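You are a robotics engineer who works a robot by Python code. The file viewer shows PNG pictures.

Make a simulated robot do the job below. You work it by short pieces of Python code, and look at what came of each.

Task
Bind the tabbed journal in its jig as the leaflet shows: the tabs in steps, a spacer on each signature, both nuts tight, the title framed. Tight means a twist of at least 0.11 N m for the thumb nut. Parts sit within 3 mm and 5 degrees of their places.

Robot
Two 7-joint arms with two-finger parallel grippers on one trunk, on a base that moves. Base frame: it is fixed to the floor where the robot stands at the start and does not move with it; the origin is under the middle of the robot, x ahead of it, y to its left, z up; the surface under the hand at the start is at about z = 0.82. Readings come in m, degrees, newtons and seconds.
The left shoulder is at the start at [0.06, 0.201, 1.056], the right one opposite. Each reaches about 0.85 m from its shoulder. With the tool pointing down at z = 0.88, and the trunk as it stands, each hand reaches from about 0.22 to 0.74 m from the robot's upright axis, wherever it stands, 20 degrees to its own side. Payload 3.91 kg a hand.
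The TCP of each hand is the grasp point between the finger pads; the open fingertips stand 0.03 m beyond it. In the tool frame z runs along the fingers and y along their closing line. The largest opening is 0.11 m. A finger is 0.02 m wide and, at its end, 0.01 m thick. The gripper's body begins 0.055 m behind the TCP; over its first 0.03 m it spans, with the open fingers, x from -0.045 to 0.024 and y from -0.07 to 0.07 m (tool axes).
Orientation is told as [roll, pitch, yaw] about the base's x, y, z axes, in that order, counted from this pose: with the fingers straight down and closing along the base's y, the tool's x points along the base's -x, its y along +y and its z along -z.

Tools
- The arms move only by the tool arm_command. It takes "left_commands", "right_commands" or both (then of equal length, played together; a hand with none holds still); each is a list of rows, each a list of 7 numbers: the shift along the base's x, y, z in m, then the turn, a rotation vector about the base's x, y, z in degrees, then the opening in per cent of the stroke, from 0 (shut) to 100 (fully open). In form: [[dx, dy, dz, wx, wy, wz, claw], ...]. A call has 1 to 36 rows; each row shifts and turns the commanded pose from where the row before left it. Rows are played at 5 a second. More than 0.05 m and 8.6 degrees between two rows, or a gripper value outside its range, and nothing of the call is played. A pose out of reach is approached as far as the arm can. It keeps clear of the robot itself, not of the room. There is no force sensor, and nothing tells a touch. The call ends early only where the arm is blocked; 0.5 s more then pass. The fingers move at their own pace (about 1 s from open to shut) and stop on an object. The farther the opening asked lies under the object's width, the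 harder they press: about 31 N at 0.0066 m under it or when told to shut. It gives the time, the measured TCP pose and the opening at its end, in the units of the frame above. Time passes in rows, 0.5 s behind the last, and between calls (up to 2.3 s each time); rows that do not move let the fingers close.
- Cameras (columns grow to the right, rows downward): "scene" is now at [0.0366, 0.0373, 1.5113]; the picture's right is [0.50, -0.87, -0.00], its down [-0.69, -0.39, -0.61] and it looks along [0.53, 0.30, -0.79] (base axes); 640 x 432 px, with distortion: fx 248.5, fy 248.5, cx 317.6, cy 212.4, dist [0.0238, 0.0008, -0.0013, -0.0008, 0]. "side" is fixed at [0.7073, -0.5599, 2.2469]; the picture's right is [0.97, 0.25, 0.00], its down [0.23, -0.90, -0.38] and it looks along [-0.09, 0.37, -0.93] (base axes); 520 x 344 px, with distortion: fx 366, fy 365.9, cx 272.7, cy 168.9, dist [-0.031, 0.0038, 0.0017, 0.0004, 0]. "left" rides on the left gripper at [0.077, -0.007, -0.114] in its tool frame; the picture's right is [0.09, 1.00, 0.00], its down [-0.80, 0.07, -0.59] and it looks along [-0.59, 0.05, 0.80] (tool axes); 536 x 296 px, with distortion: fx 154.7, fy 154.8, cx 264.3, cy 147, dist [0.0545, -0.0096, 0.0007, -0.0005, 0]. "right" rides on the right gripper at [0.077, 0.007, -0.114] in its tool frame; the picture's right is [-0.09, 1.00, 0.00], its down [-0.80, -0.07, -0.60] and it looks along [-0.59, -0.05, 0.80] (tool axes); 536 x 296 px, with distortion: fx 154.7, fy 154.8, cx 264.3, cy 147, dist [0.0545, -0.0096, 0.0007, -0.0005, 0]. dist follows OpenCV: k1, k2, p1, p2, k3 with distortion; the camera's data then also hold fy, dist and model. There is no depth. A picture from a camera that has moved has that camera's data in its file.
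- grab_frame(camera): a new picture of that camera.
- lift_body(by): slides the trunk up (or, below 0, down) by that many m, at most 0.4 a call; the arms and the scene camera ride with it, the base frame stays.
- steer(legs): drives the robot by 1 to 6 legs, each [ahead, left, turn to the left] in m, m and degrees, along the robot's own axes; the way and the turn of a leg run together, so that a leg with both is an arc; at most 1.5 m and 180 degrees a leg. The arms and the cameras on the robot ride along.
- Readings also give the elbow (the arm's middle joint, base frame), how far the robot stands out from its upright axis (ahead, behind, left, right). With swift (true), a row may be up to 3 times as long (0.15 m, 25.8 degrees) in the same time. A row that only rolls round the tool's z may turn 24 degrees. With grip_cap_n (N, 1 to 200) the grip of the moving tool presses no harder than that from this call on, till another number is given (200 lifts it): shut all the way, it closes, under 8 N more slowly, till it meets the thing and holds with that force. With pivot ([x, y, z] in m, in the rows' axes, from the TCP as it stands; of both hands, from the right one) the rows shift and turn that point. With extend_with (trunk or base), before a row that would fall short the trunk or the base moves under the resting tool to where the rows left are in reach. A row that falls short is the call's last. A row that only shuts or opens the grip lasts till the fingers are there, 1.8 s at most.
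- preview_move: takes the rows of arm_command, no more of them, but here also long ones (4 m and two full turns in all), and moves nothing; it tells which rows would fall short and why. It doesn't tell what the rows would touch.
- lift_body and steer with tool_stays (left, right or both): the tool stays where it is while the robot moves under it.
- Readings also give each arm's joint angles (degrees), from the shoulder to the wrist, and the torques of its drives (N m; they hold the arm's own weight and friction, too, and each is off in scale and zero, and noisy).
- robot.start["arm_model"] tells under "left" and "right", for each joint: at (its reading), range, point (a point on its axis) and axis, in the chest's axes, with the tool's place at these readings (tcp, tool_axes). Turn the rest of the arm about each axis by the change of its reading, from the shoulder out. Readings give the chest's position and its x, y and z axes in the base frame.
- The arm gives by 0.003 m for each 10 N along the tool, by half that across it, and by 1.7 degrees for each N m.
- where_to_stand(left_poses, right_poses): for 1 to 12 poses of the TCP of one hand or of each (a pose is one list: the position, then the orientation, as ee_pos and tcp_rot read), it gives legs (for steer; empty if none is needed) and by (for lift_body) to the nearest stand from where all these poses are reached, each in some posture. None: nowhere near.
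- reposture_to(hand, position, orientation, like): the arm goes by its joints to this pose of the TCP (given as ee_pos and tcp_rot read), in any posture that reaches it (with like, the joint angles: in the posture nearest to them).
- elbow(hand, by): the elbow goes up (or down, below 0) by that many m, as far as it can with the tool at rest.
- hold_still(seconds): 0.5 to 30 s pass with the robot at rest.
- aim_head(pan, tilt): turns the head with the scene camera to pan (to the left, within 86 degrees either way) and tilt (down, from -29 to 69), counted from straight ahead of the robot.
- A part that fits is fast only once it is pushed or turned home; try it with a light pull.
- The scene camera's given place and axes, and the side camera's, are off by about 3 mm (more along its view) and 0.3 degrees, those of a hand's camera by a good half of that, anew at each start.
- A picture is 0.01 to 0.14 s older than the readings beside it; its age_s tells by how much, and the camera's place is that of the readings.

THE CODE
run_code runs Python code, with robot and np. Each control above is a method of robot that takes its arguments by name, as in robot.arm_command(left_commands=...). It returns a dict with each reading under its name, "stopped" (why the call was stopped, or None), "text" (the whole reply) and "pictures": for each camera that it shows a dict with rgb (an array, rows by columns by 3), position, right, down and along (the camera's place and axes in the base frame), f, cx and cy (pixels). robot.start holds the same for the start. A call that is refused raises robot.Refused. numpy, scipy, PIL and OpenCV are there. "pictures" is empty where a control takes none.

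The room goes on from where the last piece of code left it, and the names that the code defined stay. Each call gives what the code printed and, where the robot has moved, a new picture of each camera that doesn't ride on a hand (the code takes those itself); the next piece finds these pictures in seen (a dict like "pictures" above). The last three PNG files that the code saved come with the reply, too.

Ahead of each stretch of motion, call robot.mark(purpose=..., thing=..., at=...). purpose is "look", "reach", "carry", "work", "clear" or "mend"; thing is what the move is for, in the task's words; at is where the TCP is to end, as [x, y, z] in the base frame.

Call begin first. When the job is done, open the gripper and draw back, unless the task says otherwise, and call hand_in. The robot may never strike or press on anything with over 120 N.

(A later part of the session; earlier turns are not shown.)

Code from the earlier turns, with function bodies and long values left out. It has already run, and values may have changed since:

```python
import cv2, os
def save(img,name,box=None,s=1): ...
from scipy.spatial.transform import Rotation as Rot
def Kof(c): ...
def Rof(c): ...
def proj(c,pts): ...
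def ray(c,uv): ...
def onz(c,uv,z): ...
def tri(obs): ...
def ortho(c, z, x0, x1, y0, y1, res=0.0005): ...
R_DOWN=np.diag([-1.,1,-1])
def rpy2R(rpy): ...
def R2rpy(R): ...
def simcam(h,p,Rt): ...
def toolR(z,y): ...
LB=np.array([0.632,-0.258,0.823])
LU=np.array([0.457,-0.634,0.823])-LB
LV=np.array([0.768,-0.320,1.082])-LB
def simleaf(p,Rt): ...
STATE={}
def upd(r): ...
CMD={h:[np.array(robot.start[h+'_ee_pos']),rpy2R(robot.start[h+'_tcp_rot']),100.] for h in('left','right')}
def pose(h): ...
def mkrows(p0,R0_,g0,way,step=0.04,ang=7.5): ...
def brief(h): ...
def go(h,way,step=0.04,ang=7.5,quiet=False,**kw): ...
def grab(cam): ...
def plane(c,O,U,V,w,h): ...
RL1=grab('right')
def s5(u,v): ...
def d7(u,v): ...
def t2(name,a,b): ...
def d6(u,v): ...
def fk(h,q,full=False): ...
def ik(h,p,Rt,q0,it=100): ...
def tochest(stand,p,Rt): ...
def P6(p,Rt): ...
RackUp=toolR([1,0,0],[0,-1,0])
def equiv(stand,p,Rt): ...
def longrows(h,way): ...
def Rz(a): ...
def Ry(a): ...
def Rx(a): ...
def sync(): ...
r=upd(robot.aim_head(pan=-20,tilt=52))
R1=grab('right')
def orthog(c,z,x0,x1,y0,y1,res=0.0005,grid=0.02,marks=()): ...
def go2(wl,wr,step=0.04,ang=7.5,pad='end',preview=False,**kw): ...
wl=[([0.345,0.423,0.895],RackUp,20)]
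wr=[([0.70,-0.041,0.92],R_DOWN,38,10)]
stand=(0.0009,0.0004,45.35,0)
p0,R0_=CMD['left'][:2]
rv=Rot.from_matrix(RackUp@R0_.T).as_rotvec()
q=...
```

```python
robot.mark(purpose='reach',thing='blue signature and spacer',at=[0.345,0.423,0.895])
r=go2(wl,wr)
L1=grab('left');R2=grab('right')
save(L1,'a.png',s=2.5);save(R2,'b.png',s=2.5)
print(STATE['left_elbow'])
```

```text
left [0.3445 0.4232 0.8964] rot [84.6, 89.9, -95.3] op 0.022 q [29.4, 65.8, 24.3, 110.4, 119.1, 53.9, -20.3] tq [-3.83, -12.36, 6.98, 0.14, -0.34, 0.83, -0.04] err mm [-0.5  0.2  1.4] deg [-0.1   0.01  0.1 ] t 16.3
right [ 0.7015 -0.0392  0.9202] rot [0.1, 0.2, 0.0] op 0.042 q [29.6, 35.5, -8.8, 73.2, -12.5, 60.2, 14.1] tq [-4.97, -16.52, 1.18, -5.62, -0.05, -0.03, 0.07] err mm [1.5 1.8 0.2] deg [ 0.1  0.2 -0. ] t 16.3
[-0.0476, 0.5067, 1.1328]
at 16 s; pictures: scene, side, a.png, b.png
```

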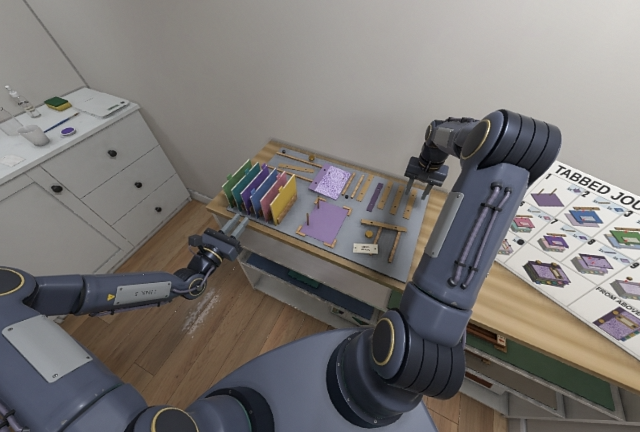

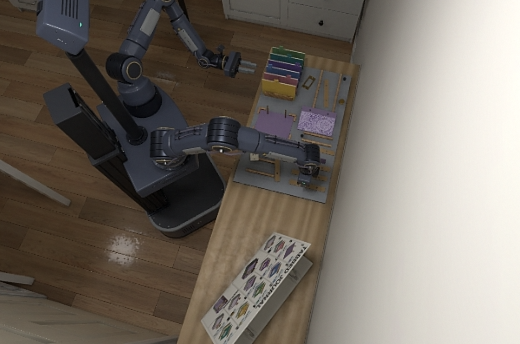

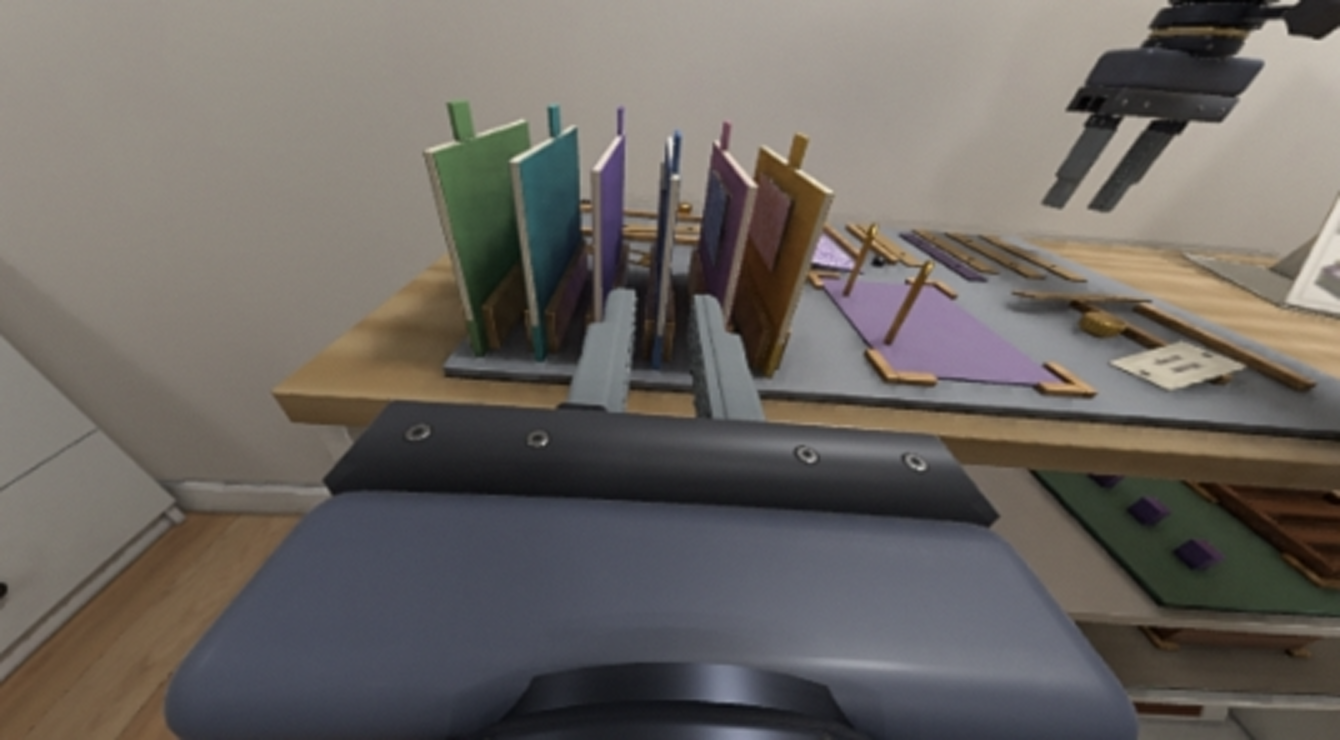

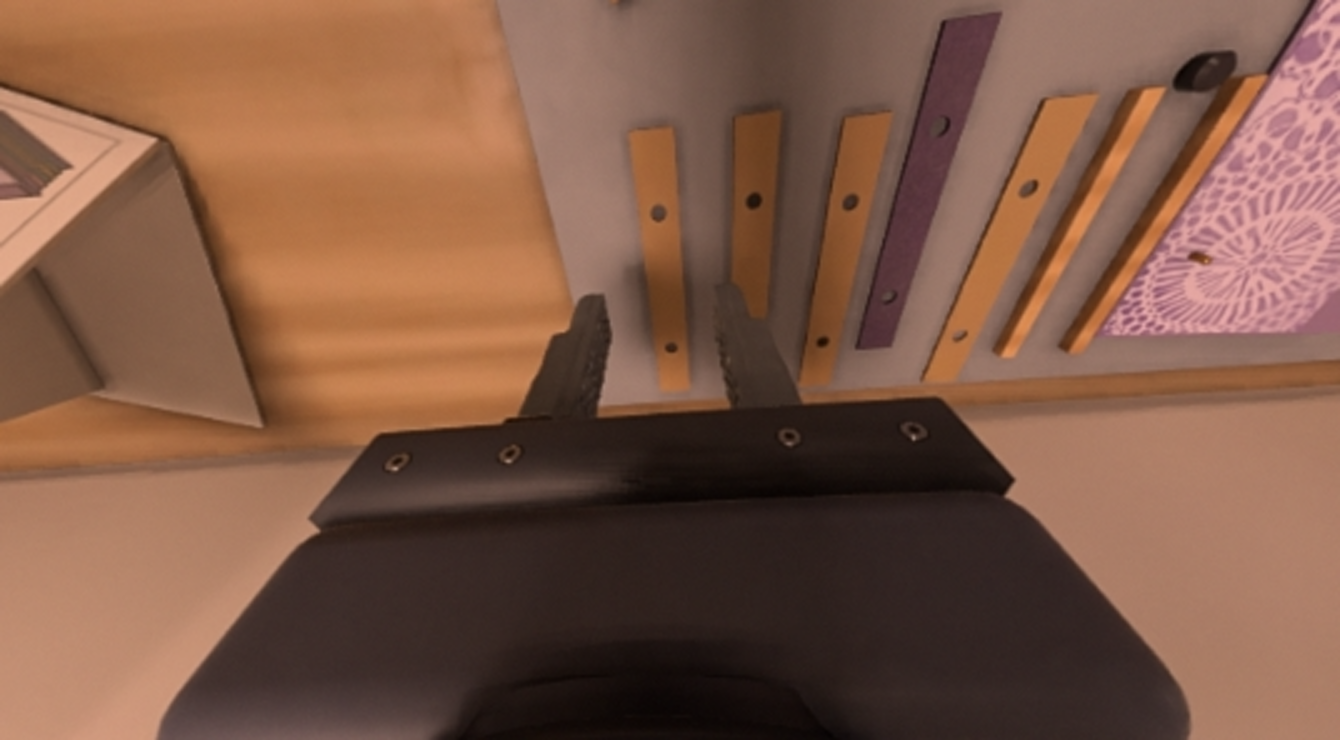

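```python
def zoom(c,box,s=8,marks=(),tick=10,gain=1.0,interp=cv2.INTER_CUBIC):
    x0,y0,x1,y1=[int(b) for b in box]
    H,W=c['rgb'].shape[:2]; x0=max(x0,0);y0=max(y0,0);x1=min(x1,W);y1=min(y1,H)
    a=cv2.resize(c['rgb'][y0:y1,x0:x1],None,fx=s,fy=s,interpolation=interp)
    a=np.clip(a.astype(float)*gain,0,255).astype(np.uint8).copy()
    f=lambda u,v:(int(round((u-x0+.5)*s-.5)),int(round((v-y0+.5)*s-.5)))
    for u in range(-(-x0//tick)*tick,x1,tick):
        U=f(u,0)[0]; cv2.line(a,(U,0),(U,8),(0,255,255),1); cv2.putText(a,str(u),(U-12,20),0,0.4,(0,255,255),1)
        for v in range(-(-y0//tick)*tick,y1,tick): cv2.circle(a,f(u,v),1,(0,255,255),-1)
    for v in range(-(-y0//tick)*tick,y1,tick):
        V=f(0,v)[1]; cv2.line(a,(0,V),(8,V),(0,255,255),1); cv2.putText(a,str(v),(10,V+4),0,0.4,(0,255,255),1)
    for m in marks: cv2.drawMarker(a,f(*m),(255,0,0),cv2.MARKER_CROSS,10,1)
    return a
save(zoom(L1,(165,35,345,170),8,gain=1.2),'a.png')
save(zoom(L1,(320,80,470,170),10,gain=1.2),'b.png')
save(zoom(R2,(240,0,440,170),7),'c.png')
```

```text
at 16 s; pictures: a.png, b.png, c.png
```

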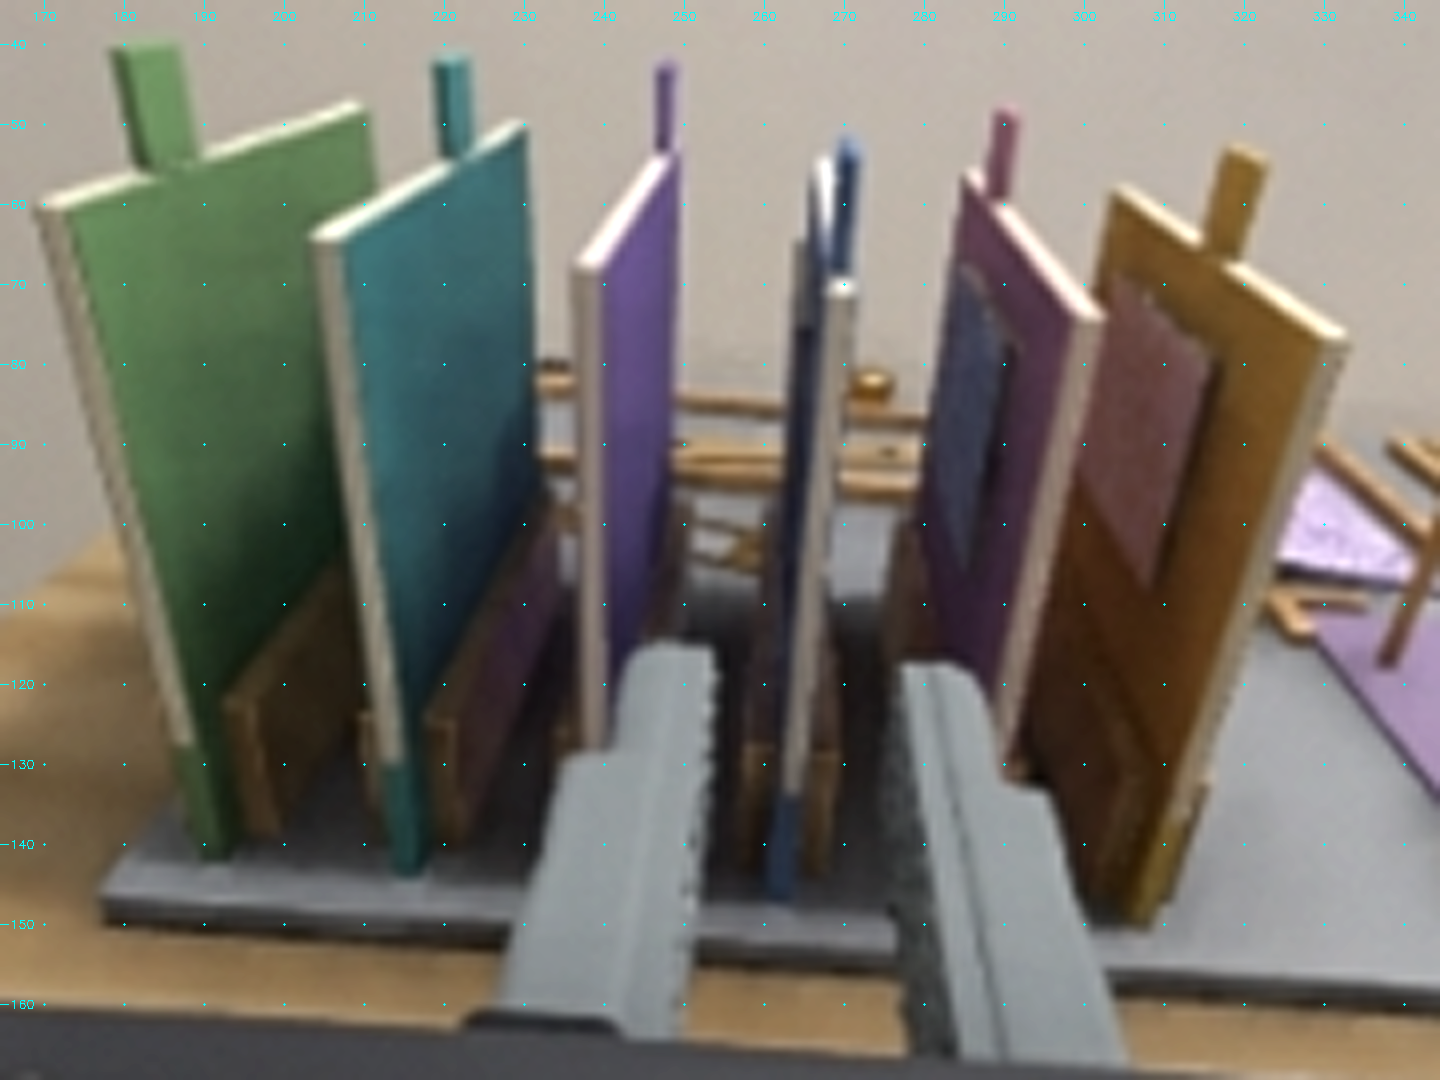

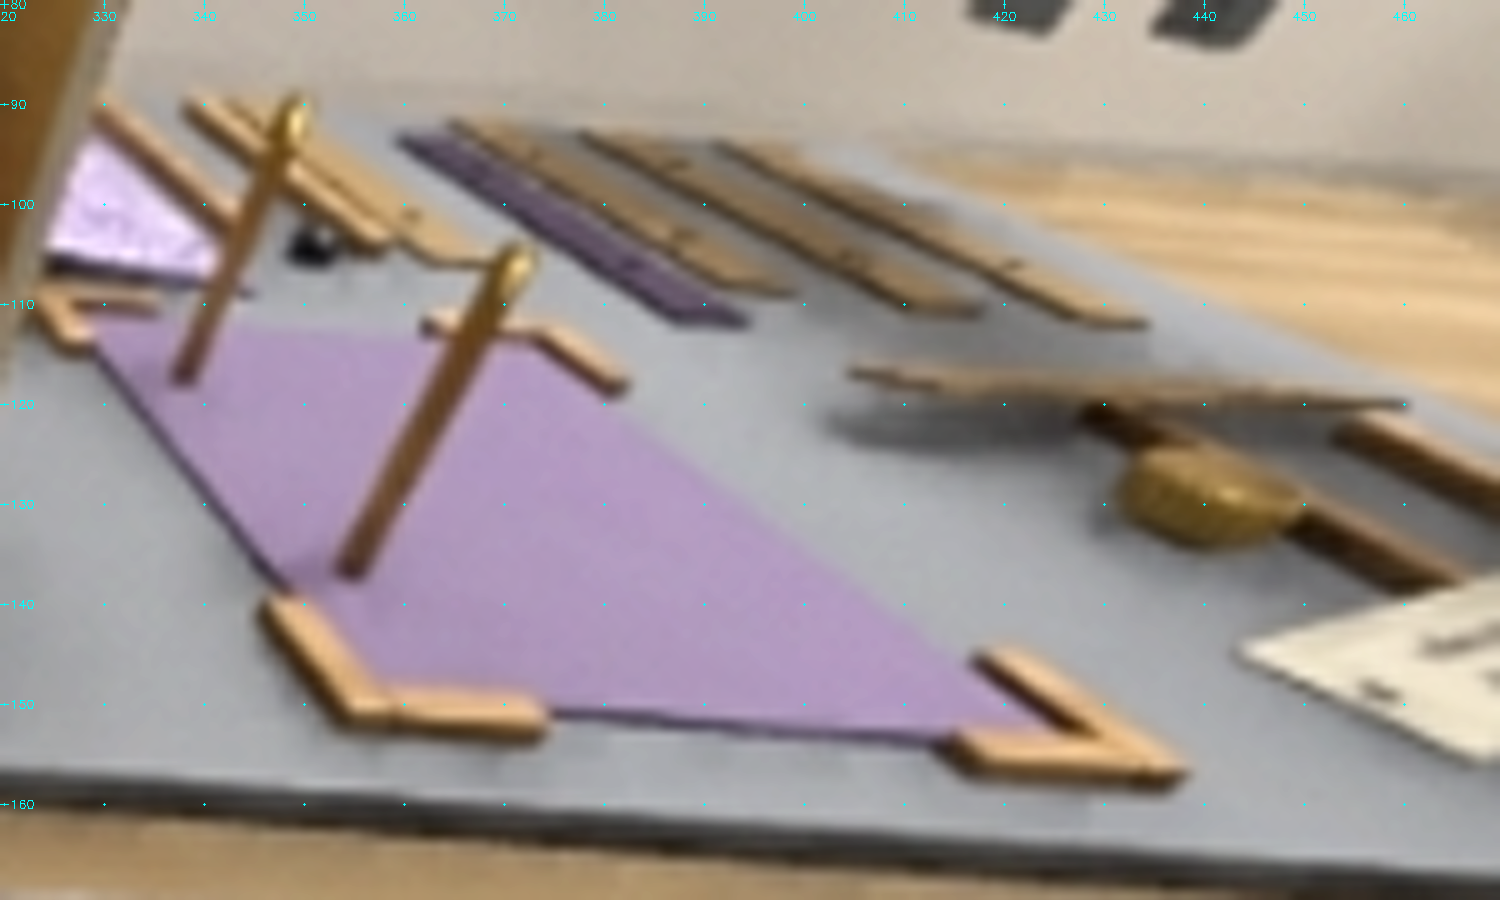

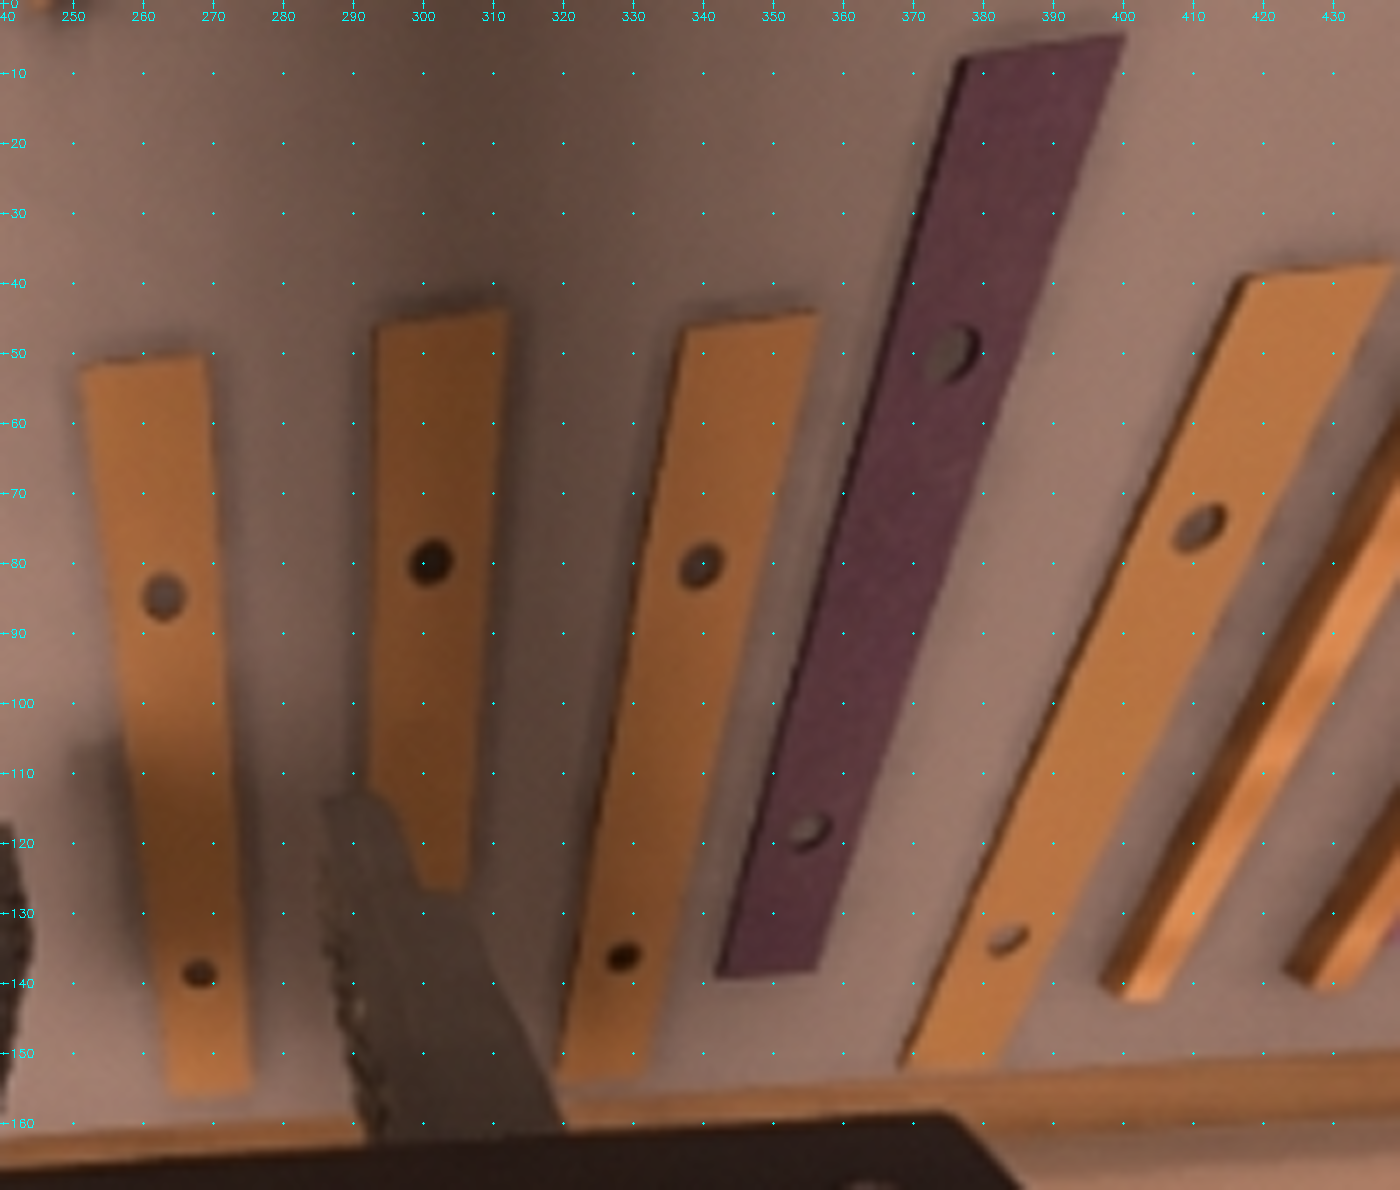

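```python
S4=seen['scene']
save(zoom(R1,(180,0,420,170),6),'a.png')
save(zoom(R1,(360,0,536,175),7),'b.png')
save(zoom(S4,(215,140,425,290),7),'c.png')
```

```text
at 16 s; pictures: a.png, b.png, c.png
```

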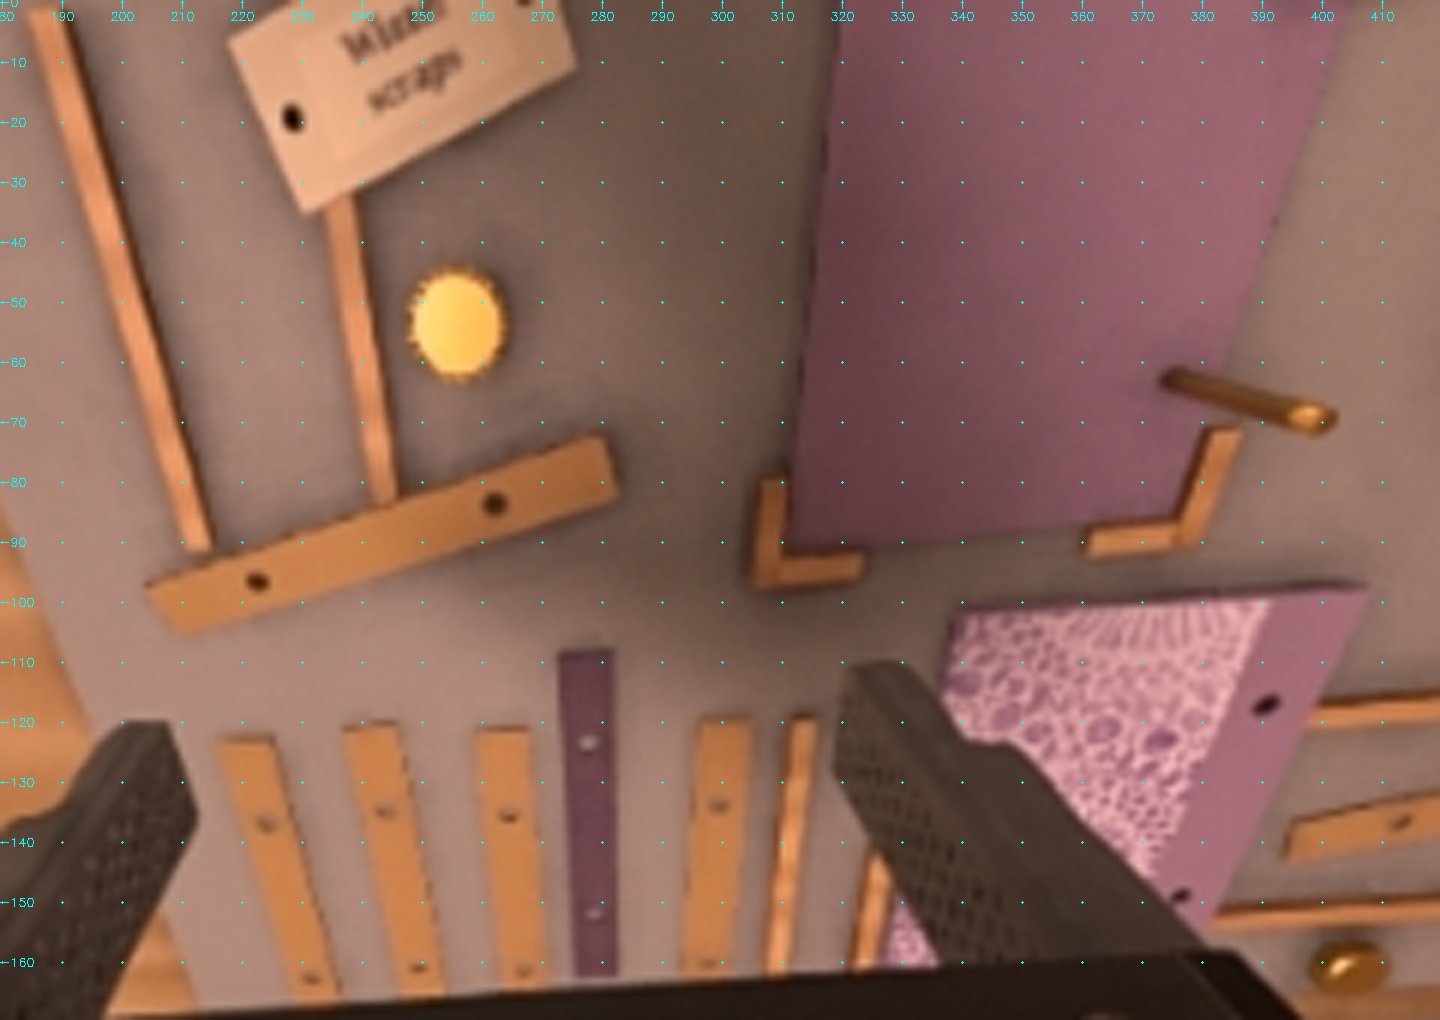

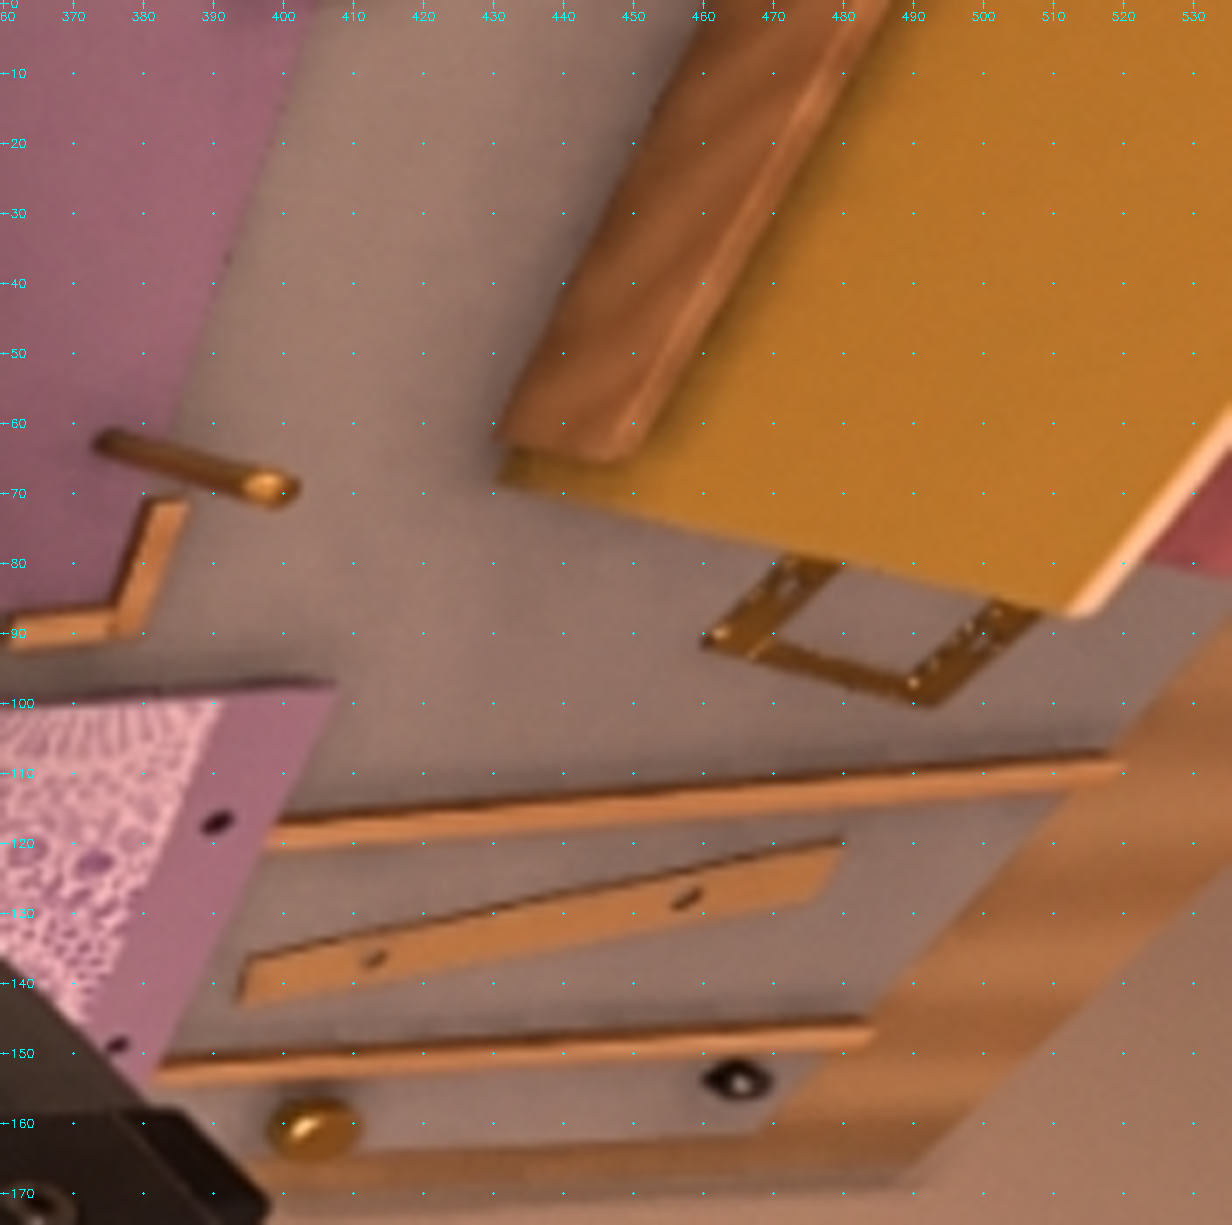

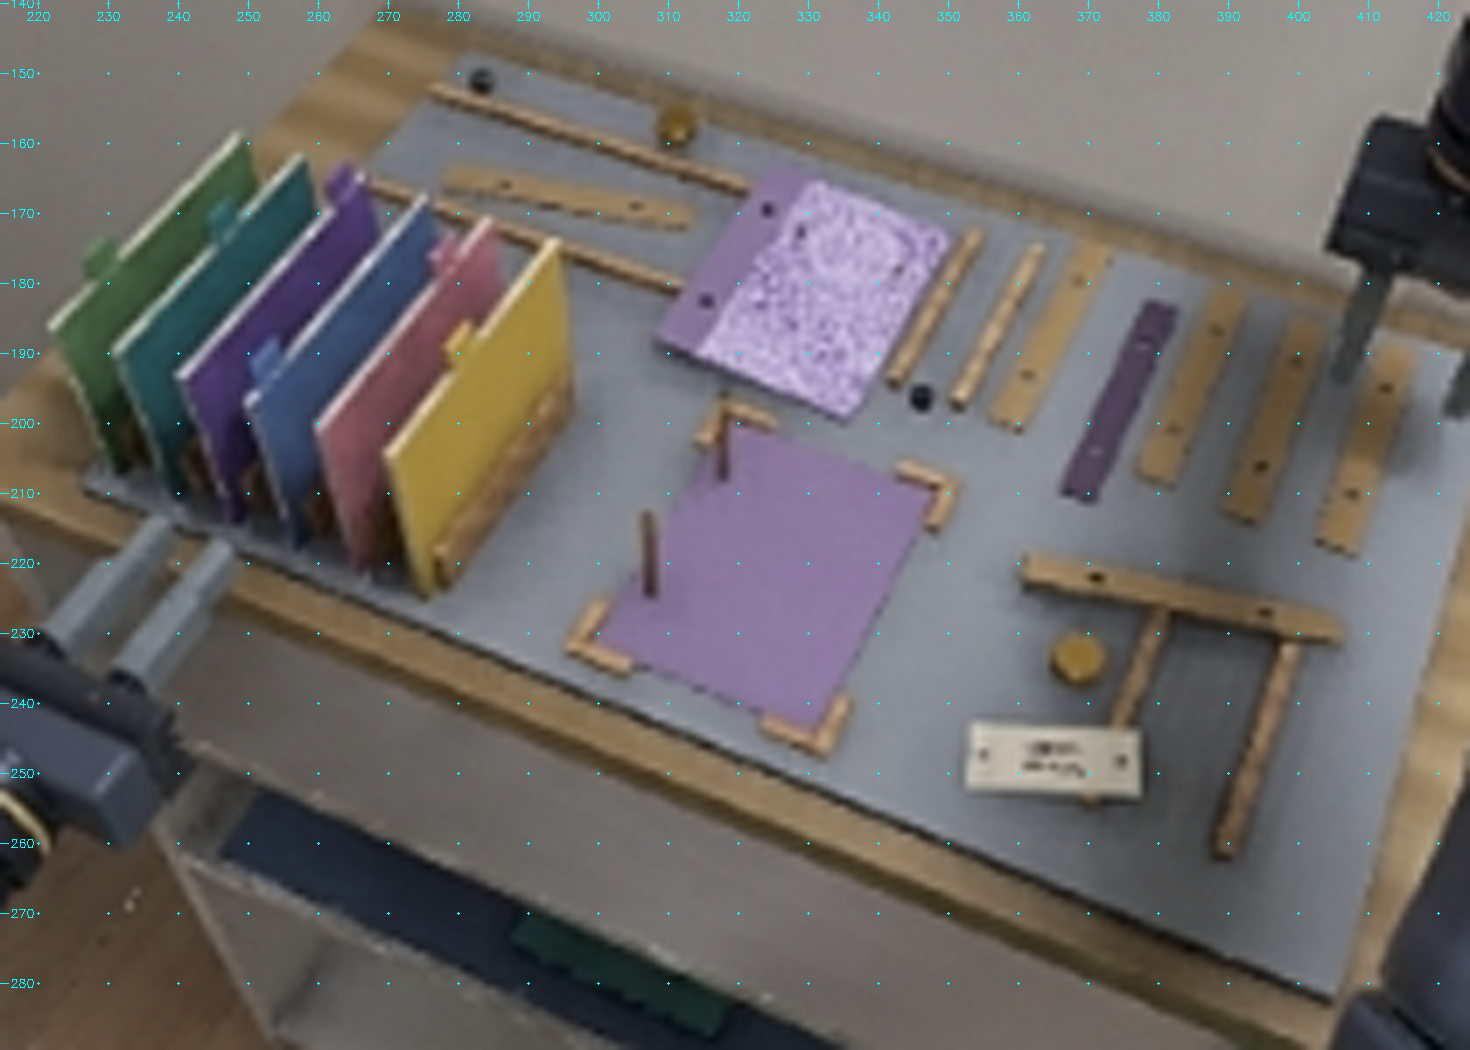

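```python
from scipy.optimize import least_squares
PIC={'R1':(R1,'right'),'R2':(R2,'right'),'L1':(L1,'left'),'S4':(S4,'scene')}
OBS=[]
def ob(pic,sig=0.4,**kw):
    for k,v in kw.items(): OBS.append((pic,k,np.array(v,float),sig))
ob('R2',0.25,An=(263,84.8),Af=(268,138.6),Bn=(301,79.9),Cn=(339.8,80.3),Cf=(328.5,136.2),Sn=(375.7,50.2),Sf=(355.2,118.4),Dn=(410.9,75.0),Df=(383.5,133.8))
ob('R1',0.35,An=(224,136.6),Af=(231.6,162.7),Bn=(244,134.8),Bf=(249.5,161),Cn=(264.5,135.4),Cf=(267.1,161.6),Sn=(277.6,123.5),Sf=(278.8,151.9),Dn=(299.6,133.9),Df=(297.6,160.3),El=(262.1,83.5),Er=(222.6,96.5),
   CovN=(390.6,117.1),CovF=(376.5,148.9),Fr=(413.1,136.6),Fl=(457.7,127.9),cardR=(228.4,19.2),nutR=(255.9,53.6))
ob('R1',0.6,pfb=(374.8,62.7),pft=(401.5,69.5),yelTF=(514.3,87.5),yelBF=(431.2,68.7),jFL=(378.5,90.6),jFR=(306,97.5),covNL=(407.5,97.3),covNR=(339.8,101.7))
ob('L1',0.5,An=(420.8,106.2),Bn=(404.5,105.5),Cn=(387.7,103.3),Dn=(360.6,101.2),pnb=(354.7,137),pnt=(371.8,104.0),pfb=(338,117.7),pft=(349.4,89.2),
   greTN=(171,60.3),teaTN=(215,64),purTN=(238,67.5),bluTN=(269.8,70.5),pinTN=(300.5,74),yelTN=(331,76.3),
   greTF=(208.5,47.3),teaTF=(229,49.6),bluTF=(267.3,54),pinTF=(286,55.8),yelTF=(305,57.8),
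   greBN=(191.5,141.8),teaBN=(215.5,144),bluBN=(262,147.5),yelBN=(307.5,150),matNL=(177.3,147),jNR=(438.3,156.5),cardL=(457.5,148.7),Fr=(275.5,91.2),Fl=(249.6,90))
ob('S4',0.5,An=(407.8,210.1),Af=(412.7,195),Bn=(394.7,206.3),Bf=(399.8,191),Cn=(382,200.8),Cf=(388.3,186.6),Sn=(371.4,203.9),Sf=(378,188.8),Dn=(361.4,193.1),Df=(368.3,179.4),El=(371.2,222),Er=(395.3,227.1),
   CovN=(315.5,182.6),CovF=(324.2,169.4),Fr=(305.3,169),Fl=(286.6,166),cardR=(374.6,248.3),cardL=(355,247.4),nutR=(368.7,233.1),pnb=(307.4,224.7),pfb=(317.8,208),pnt=(307,212.6),
   greTN=(221.6,186.3),teaTN=(230.9,189.7),purTN=(240.1,193.3),bluTN=(249.9,196.9),pinTN=(259.9,200.7),yelTN=(269.9,204.7),greTF=(248.6,158.4),teaTF=(257.3,161.5),bluTF=(275.3,167.5),pinTF=(284.5,170.5),yelTF=(293.8,173.5),
   yelBN=(275,225),bluBN=(257,217.8),matNL=(226,208.7),jNR=(332.7,247.7),jFR=(352,208.5),jFL=(317.3,195.7),covNL=(307.9,188),covNR=(335.5,199.3))
def adj(c,d):
    c=dict(c); M=Rof(c); c['position']=c['position']+M.T@d[:3]; M=Rot.from_rotvec(d[3:6],degrees=True).as_matrix()@M
    c['right'],c['down'],c['along']=M; return c
OFF={k:np.zeros(6) for k in('left','right','scene','side')}
PT={}
CONS=[lambda P:(np.linalg.norm(P[a+'n']-P[a+'f'])-0.08)/0.0001 for a in 'ABCDS' for a in [a]]
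def cons(P):
    o=[]
    for a,b in (('An','Af'),('Bn','Bf'),('Cn','Cf'),('Dn','Df'),('Sn','Sf'),('El','Er'),('Fl','Fr'),('CovN','CovF'),('pnb','pfb')):
        o.append((np.linalg.norm(P[a]-P[b])-0.08)/0.0002)
    for k in ('Af','Bn','Bf','Cn','Cf','Dn','Df','Fl','Fr'): o.append((P[k][2]-P['An'][2])/0.0001)
    o.append((P['Sn'][2]-P['Sf'][2])/0.0001)
    for a in('pn','pf'): o+=list((P[a+'t'][:2]-P[a+'b'][:2])/0.0001)
    o+=[(P['pnt'][2]-P['pft'][2])/0.0001,(P['pnb'][2]-P['pfb'][2])/0.0001]
    for k in('gre','tea','pur','blu','pin'): o.append((P[k+'TN'][2]-P['yelTN'][2])/0.0002)
    return o
def BA(verbose=True):
    from collections import Counter
    cnt=Counter(k for _,k,_,_ in OBS); names=[k for k in cnt if cnt[k]>=2]
    for k in names:
        if k not in PT: PT[k]=tri([(PIC[p][0],uv) for p,kk,uv,_ in OBS if kk==k])[0]
    cams=list(OFF); pics=list(PIC)
    x0=np.r_[np.concatenate([OFF[c] for c in cams]),np.zeros(6*len(pics)),np.concatenate([PT[k] for k in names])]
    sc={'left':[.0017]*3+[.17]*3,'right':[.0017]*3+[.17]*3,'scene':[.003,.003,.004]+[.3]*3,'side':[.003,.003,.006]+[.3]*3}
    by={p:[(names.index(k),uv,s) for pp,k,uv,s in OBS if pp==p and k in names] for p in pics}
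    def unpack(x):
        n0=6*len(cams);n1=n0+6*len(pics)
        return dict(zip(cams,x[:n0].reshape(-1,6))),dict(zip(pics,x[n0:n1].reshape(-1,6))),x[n1:].reshape(-1,3)
    def res(x,rep=False):
        O,Dp,X=unpack(x); o=[]
        for p in pics:
            if not by[p]: continue
            c=adj(PIC[p][0],O[PIC[p][1]]+Dp[p]); e=proj(c,X[[b[0] for b in by[p]]])-np.array([b[1] for b in by[p]])
            if rep: print(p,'rms',e.std().round(2),[(names[b[0]],ee.round(1).tolist()) for b,ee in zip(by[p],e) if np.abs(ee).max()>0.8])
            o+=list((e/np.array([b[2] for b in by[p]])[:,None]).ravel())
        for c in cams: o+=list(O[c]/sc[c])
        for p in pics: o+=list(Dp[p]/([.0003]*3+[.07]*3))
        return np.r_[o,cons(dict(zip(names,X)))]
    s=least_squares(res,x0,x_scale='jac',loss='soft_l1',f_scale=2,max_nfev=40)
    O,Dp,X=unpack(s.x); OFF.update(O); PT.update(zip(names,X))
    if verbose:
        res(s.x,True); print(O)
    return Dp
Dp=BA()
for k,v in PT.items(): print(k,v)
```

```text
R1 rms 0.15 []
R2 rms 0.07 []
L1 rms 0.17 []
S4 rms 0.37 [('teaTN', [2.9, 0.3])]
{'left': array([-0.0002,  0.0014, -0.0012,  0.0722, -0.0399, -0.0937]), 'right': array([ 0.0002,  0.001 ,  0.0006,  0.0644, -0.0116, -0.0581]), 'scene': array([ 0.0013, -0.0014,  0.0004, -0.1479,  0.0128,  0.0024]), 'side': array([-0.,  0., -0., -0., -0.,  0.])}
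An [ 0.6766 -0.04    0.832 ]
Af [ 0.7565 -0.0396  0.832 ]
Bn [0.6753 0.0064 0.832 ]
Cn [0.6805 0.0528 0.832 ]
Cf [0.7604 0.0524 0.832 ]
Sn [0.6536 0.0842 0.8316]
Sf [0.7336 0.0843 0.8316]
Dn [0.6834 0.1322 0.832 ]
Df [0.7634 0.1312 0.832 ]
Bf [0.7553 0.0076 0.832 ]
El [0.5653 0.0582 0.8439]
Er [ 0.5844 -0.0191  0.8369]
CovN [0.6524 0.3057 0.8433]
CovF [0.7324 0.3064 0.8428]
Fr [0.7123 0.3808 0.832 ]
Fl [0.6974 0.4594 0.832 ]
cardR [0.4766 0.018  0.8399]
nutR [0.5203 0.0524 0.8426]
pfb [0.5528 0.2493 0.8324]
pft [0.5528 0.2493 0.8947]
yelTF [0.5732 0.3475 0.9394]
jFL [0.6021 0.2734 0.8312]
jFR [0.6006 0.1395 0.8335]
covNL [0.6143 0.3188 0.8439]
covNR [0.6166 0.2074 0.8307]
pnb [0.4728 0.2491 0.8324]
pnt [0.4728 0.2491 0.8947]
greTN [0.4218 0.5256 0.9386]
teaTN [0.426  0.4812 0.9387]
purTN [0.4231 0.4549 0.9386]
bluTN [0.4241 0.4191 0.9386]
pinTN [0.4237 0.3835 0.9386]
yelTN [0.424  0.3478 0.9386]
greTF [0.5723 0.5282 0.9388]
teaTF [0.5713 0.4909 0.9392]
bluTF [0.5725 0.4195 0.939 ]
pinTF [0.573  0.3837 0.9391]
bluBN [0.4253 0.4191 0.8283]
yelBN [0.4246 0.3467 0.8304]
matNL [0.4143 0.5431 0.826 ]
jNR [0.4275 0.138  0.8341]
cardL [0.458  0.0752 0.8326]
at 16 s; pictures: none, as the robot has not moved
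```

```python
OBS[:]=[o for o in OBS if not(o[0]=='L1' and o[1]=='teaTN')]; ob('L1',0.5,teaTN=(205.6,64))
Dp=BA(False); print(PT['teaTN'],PT['bluTN'],PT['An'])
def cc(c,cam): return adj(c,OFF[cam])
print('table edge',onz(cc(L1,'left'),[(110,156.8),(400,169.5)],0.822),onz(cc(S4,'scene'),[(300,246.5),(350,266.5)],0.822))
robot.mark(purpose='reach',thing='blue signature and spacer',at=[0.414,0.419,0.8835])
r=go2([([0.385,0.419,0.8835],None,20),([0.414,0.419,0.8835],None,20,3)],[([0.7165,-0.040,0.875],None,32),([0.7165,-0.040,0.859],None,32,3)])
L2=grab('left');R3=grab('right')
save(zoom(L2,(165,20,365,170),6,gain=1.2),'a.png');save(zoom(R3,(190,0,350,170),6),'b.png')
```

```text
[0.423  0.4901 0.9385] [0.424  0.419  0.9386] [ 0.6765 -0.0399  0.832 ]
table edge [[0.3899 0.6157 0.822 ]
 [0.4038 0.2085 0.822 ]] [[0.3917 0.2356 0.822 ]
 [0.3952 0.067  0.822 ]]
left [0.4127 0.4182 0.8859] rot [85.6, 89.7, -94.4] op 0.022 q [21.7, 72.5, 25.9, 99.5, 123.8, 50.1, -20.5] tq [-4.38, -13.45, 7.69, -0.44, -0.19, 0.86, -0.08] err mm [-1.3 -0.8  2.4] deg [-0.3   0.02  0.  ] t 17.8
right [ 0.7176 -0.0395  0.8591] rot [0.2, 0.1, -0.1] op 0.0349 q [32.2, 43.4, -8.7, 69.9, -11.6, 55.0, 13.0] tq [-3.87, -17.08, 0.64, -5.62, -0.08, -0.04, -0.02] err mm [1.1 0.5 0.1] deg [ 0.2  0.1 -0.1] t 17.8
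at 18 s; pictures: scene, side, a.png, b.png
```

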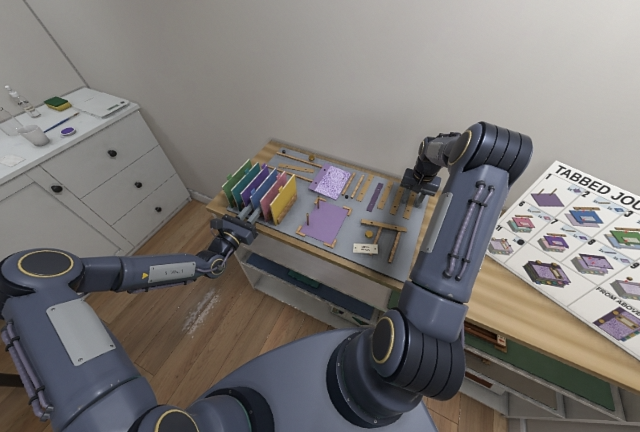

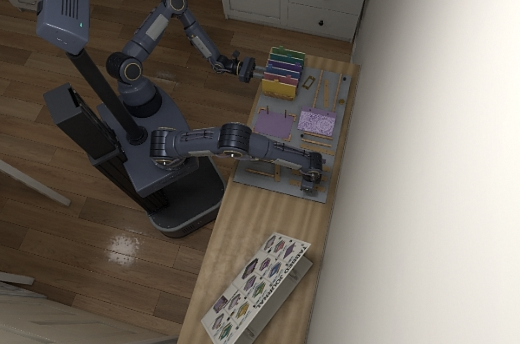

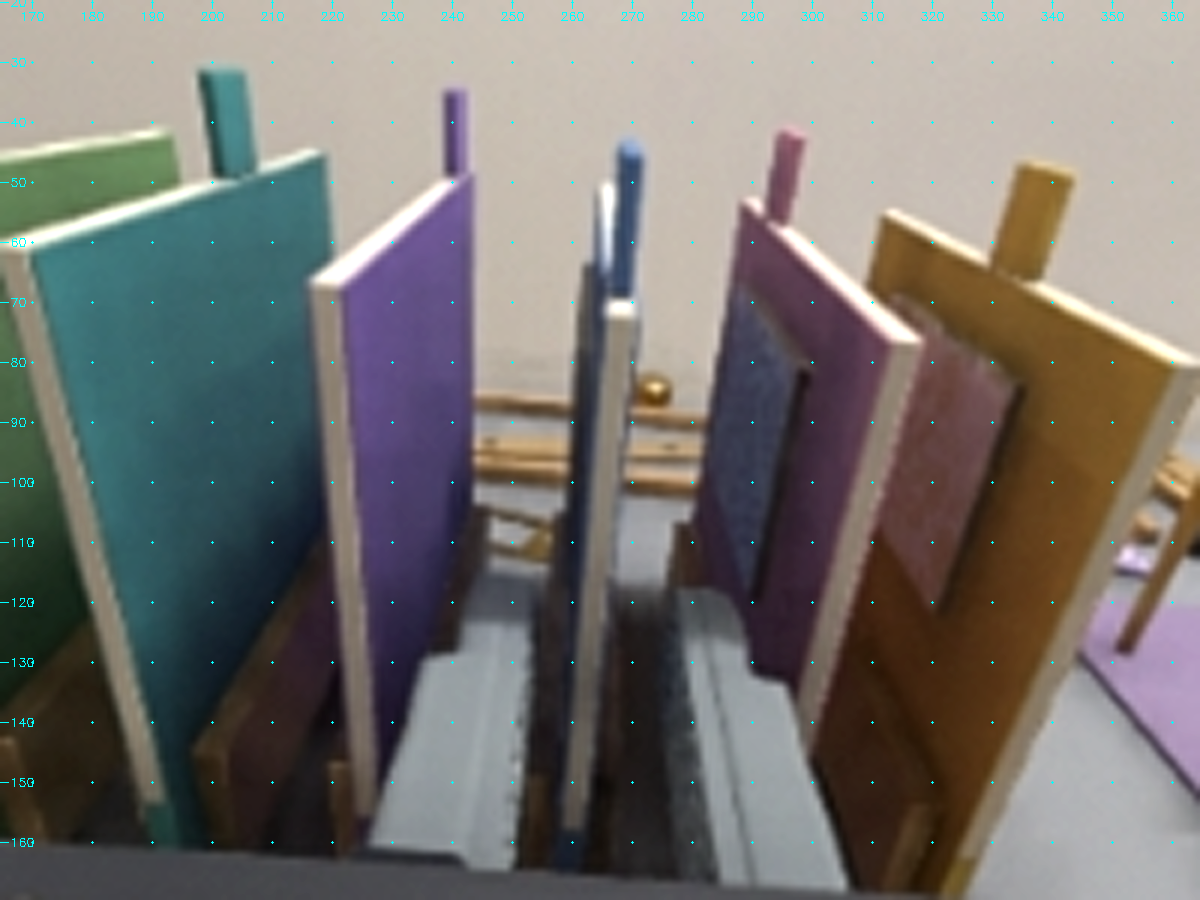

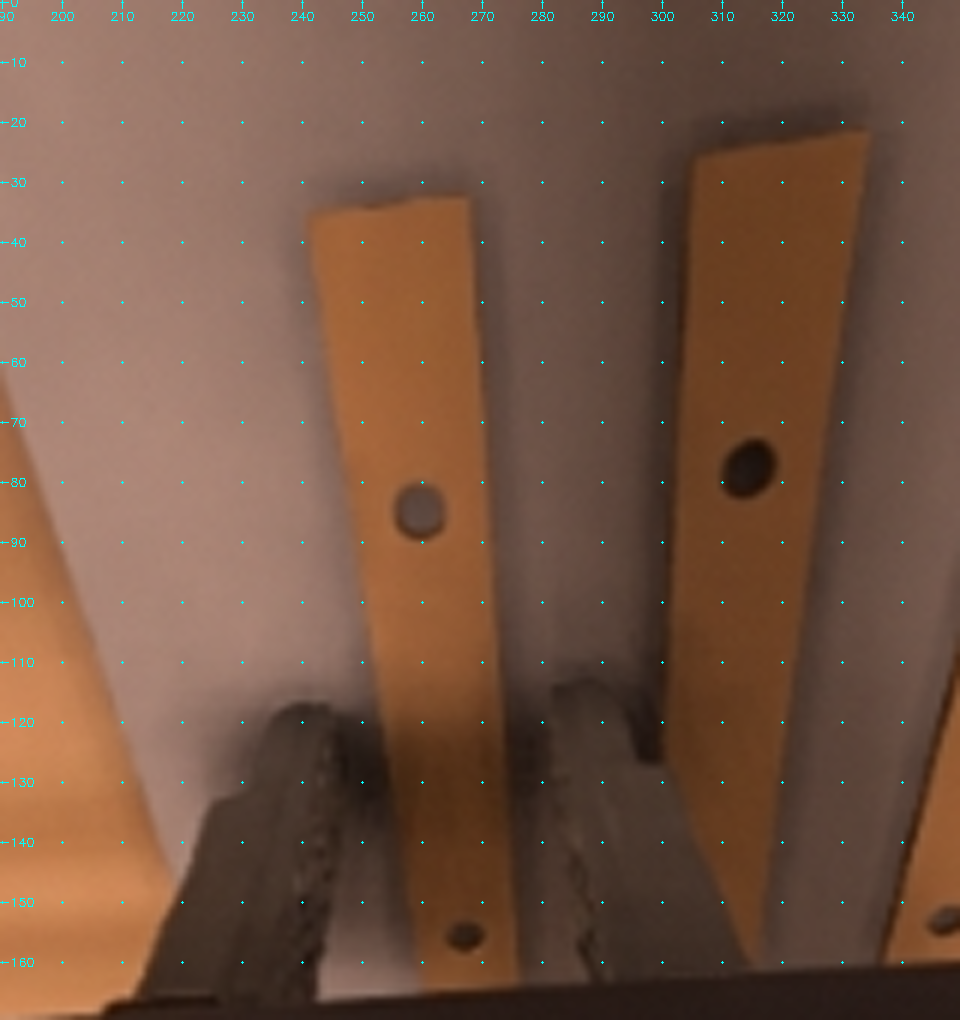

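```python
def blob(c,uv,r=6,thr=0.5):
    # centre of a spot that differs in colour from its surroundings
    u,v=uv
    for _ in range(3):
        s=6; p=cv2.getRectSubPix(c['rgb'],(2*r+1,2*r+1),(float(u),float(v))).astype(np.float32)
        p=cv2.resize(p,None,fx=s,fy=s,interpolation=cv2.INTER_CUBIC); n=p.shape[0]
        yy,xx=np.mgrid[:n,:n]; xx=(xx+.5)/s-.5-r; yy=(yy+.5)/s-.5-r; rr=np.hypot(xx,yy)
        bg=np.median(p[(rr>r-1)&(rr<r+.3)],0); d=np.linalg.norm(p-bg,axis=2); d[rr>r]=0
        ref=np.median(d[rr<1.2]); m=(d>thr*ref).astype(np.uint8)
        nl,lab=cv2.connectedComponents(m); l=lab[n//2,n//2]
        if l==0: return np.array([u,v]),0
        m=lab==l; u+=xx[m].mean(); v+=yy[m].mean()
    return np.array([u,v]),2*np.sqrt(m.sum()/np.pi)/s
for c,uv,rr in ((R3,(259.6,84.8),7),(R3,(267,155.6),5),(R3,(314.4,77.8),7),(R2,(263,84.8),5),(R2,(268,138.6),4),(R2,(301,79.9),5)): print(uv,blob(c,uv,rr))
PIC['R3']=(R3,'right');PIC['L2']=(L2,'left')
ob('R3',0.2,An=blob(R3,(259.6,84.8),7)[0],Af=blob(R3,(267,155.6),5)[0],Bn=blob(R3,(314.4,77.8),7)[0]); ob('R3',0.4,Cf=(347.2,153))
ob('L2',0.5,teaTN=(167.5,61.3),purTN=(219.3,67.2),bluTN=(268.2,72),pinTN=(315.7,76.7),yelTN=(362,80.6),teaTF=(217.5,44.7),greTF=(191.7,41.2),bluTF=(265.3,50.2),pinTF=(289.5,53),yelTF=(313,54.6),pfb=(352.3,128.3),Fr=(276.3,94.1),Fl=(246.4,93.2))
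Dp=BA(); print(PT['An'],PT['Af'],PT['bluTN'],PT['bluBN'],PT['pnb'],PT['pft'])
def intool(h,c,uv,ax,val):
    # point on a tool-frame plane (axis ax = val)
    p,Rt=pose(h); o=Rt.T@(c['position']-p); d=ray(c,uv)@Rt; t=(val-o[ax])/d[:,ax]; return o+d*t[:,None]
print(intool('right',cc(R3,'right'),[(244.8,117),(282,113.8)],2,0.03),STATE['right_opening'])
print(intool('left',cc(L2,'left'),[(253,115.8),(277.5,118)],2,0.03),STATE['left_opening'])
print(intool('left',cc(L2,'left'),[(268.2,72),(260.5,158)],2,0.011))
```

```text
(259.6, 84.8) (array([259.5307,  84.911 ]), np.float64(9.425700292838147))
(267, 155.6) (array([267.1812, 155.4928]), np.float64(5.259048614802706))
(314.4, 77.8) (array([314.4212,  77.685 ]), np.float64(9.24574974368837))
(263, 84.8) (array([262.9752,  84.9053]), np.float64(6.506551687525747))
(268, 138.6) (array([268.0503, 138.5478]), np.float64(4.3539777342679775))
(301, 79.9) (array([301.2092,  79.9066]), np.float64(6.120005169466175))
R1 rms 0.16 []
R2 rms 0.09 []
L1 rms 0.18 []
S4 rms 0.19 []
R3 rms 0.14 []
L2 rms 0.15 []
{'left': array([-0.0005,  0.0014, -0.0008,  0.0422,  0.0001, -0.0514]), 'right': array([-0.0002,  0.001 ,  0.0004,  0.2211, -0.0676, -0.0173]), 'scene': array([ 0.0012, -0.0016, -0.0008, -0.1722,  0.0101,  0.0772]), 'side': array([ 0.,  0., -0., -0., -0.,  0.])}
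[ 0.6779 -0.0398  0.8322] [ 0.7578 -0.0392  0.8322] [0.4244 0.4196 0.9385] [0.4253 0.4195 0.8285] [0.4733 0.2496 0.8322] [0.5533 0.2495 0.8947]
[[ 0.0089 -0.0179  0.03  ]
 [ 0.0091  0.0193  0.03  ]] 0.0349
[[ 0.0079 -0.0117  0.03  ]
 [ 0.0076  0.0135  0.03  ]] 0.022
[[ 0.0529 -0.001   0.011 ]
 [-0.0314 -0.0009  0.011 ]]
at 18 s; pictures: none, as the robot has not moved
```

```python
robot.mark(purpose='reach',thing='blue signature and spacer',at=[0.414,0.42,0.8835])
r=go2([([0.414,0.420,0.8835],None,0),(None,None,0)],[([0.7165,-0.040,0.8582],None,0),(None,None,0)])
GL=pose('left');GR=pose('right')
L3=grab('left');R4=grab('right')
if STATE['left_opening']>0.002 and STATE['right_opening']>0.015:
    robot.mark(purpose='carry',thing='blue signature and spacer',at=[0.414,0.42,1.02])
    r=go2([([0.414,0.420,0.915],None,0,3),([0.414,0.420,1.02],None,0)],[([0.7165,-0.040,0.875],None,0,2),([0.68,0.0,0.97],None,0,4)])
L4=grab('left');R5=grab('right')
save(np.hstack([zoom(L3,(215,20,315,170),6,gain=1.2),zoom(L4,(215,20,315,170),6,gain=1.2)]),'a.png');save(np.hstack([zoom(R4,(215,20,315,170),6),zoom(R5,(215,20,315,170),6)]),'b.png')
```

```text
left [0.4118 0.4197 0.886 ] rot [24.9, 89.9, -154.8] op 0.0038 q [22.2, 72.3, 26.7, 99.6, 123.9, 49.4, -20.9] tq [-5.4, -12.73, 8.35, 0.82, -0.58, 0.81, -0.07] err mm [-2.2 -0.3  2.5] deg [-0.04  0.09  0.3 ] t 18.8
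right [ 0.7178 -0.0399  0.859 ] rot [0.1, 0.1, -0.1] op 0.0185 q [32.0, 43.2, -8.8, 69.8, -11.7, 55.3, 13.2] tq [-5.67, -16.24, 1.73, -4.78, 0.35, -0.05, 0.01] err mm [1.3 0.1 0.8] deg [ 0.1  0.1 -0.1] t 18.8
left [0.4135 0.4189 1.0199] rot [46.0, 89.8, -133.8] op 0.0038 q [19.0, 52.4, 33.2, 107.1, 134.2, 40.2, -15.7] tq [-4.32, -12.49, 8.15, -2.53, -0.24, 1.04, -0.07] err mm [-0.5 -1.1 -0.1] deg [-0.14  0.14  0.2 ] t 20.5
right [0.6804 0.0007 0.9703] rot [0.2, 0.1, -0.1] op 0.0185 q [22.1, 30.6, -9.5, 74.3, -13.4, 65.8, 19.9] tq [-4.93, -14.86, 1.8, -6.11, 0.11, 0.11, -0.05] err mm [0.4 0.7 0.3] deg [ 0.2  0.1 -0.1] t 20.5
at 20 s; pictures: scene, side, a.png, b.png
```

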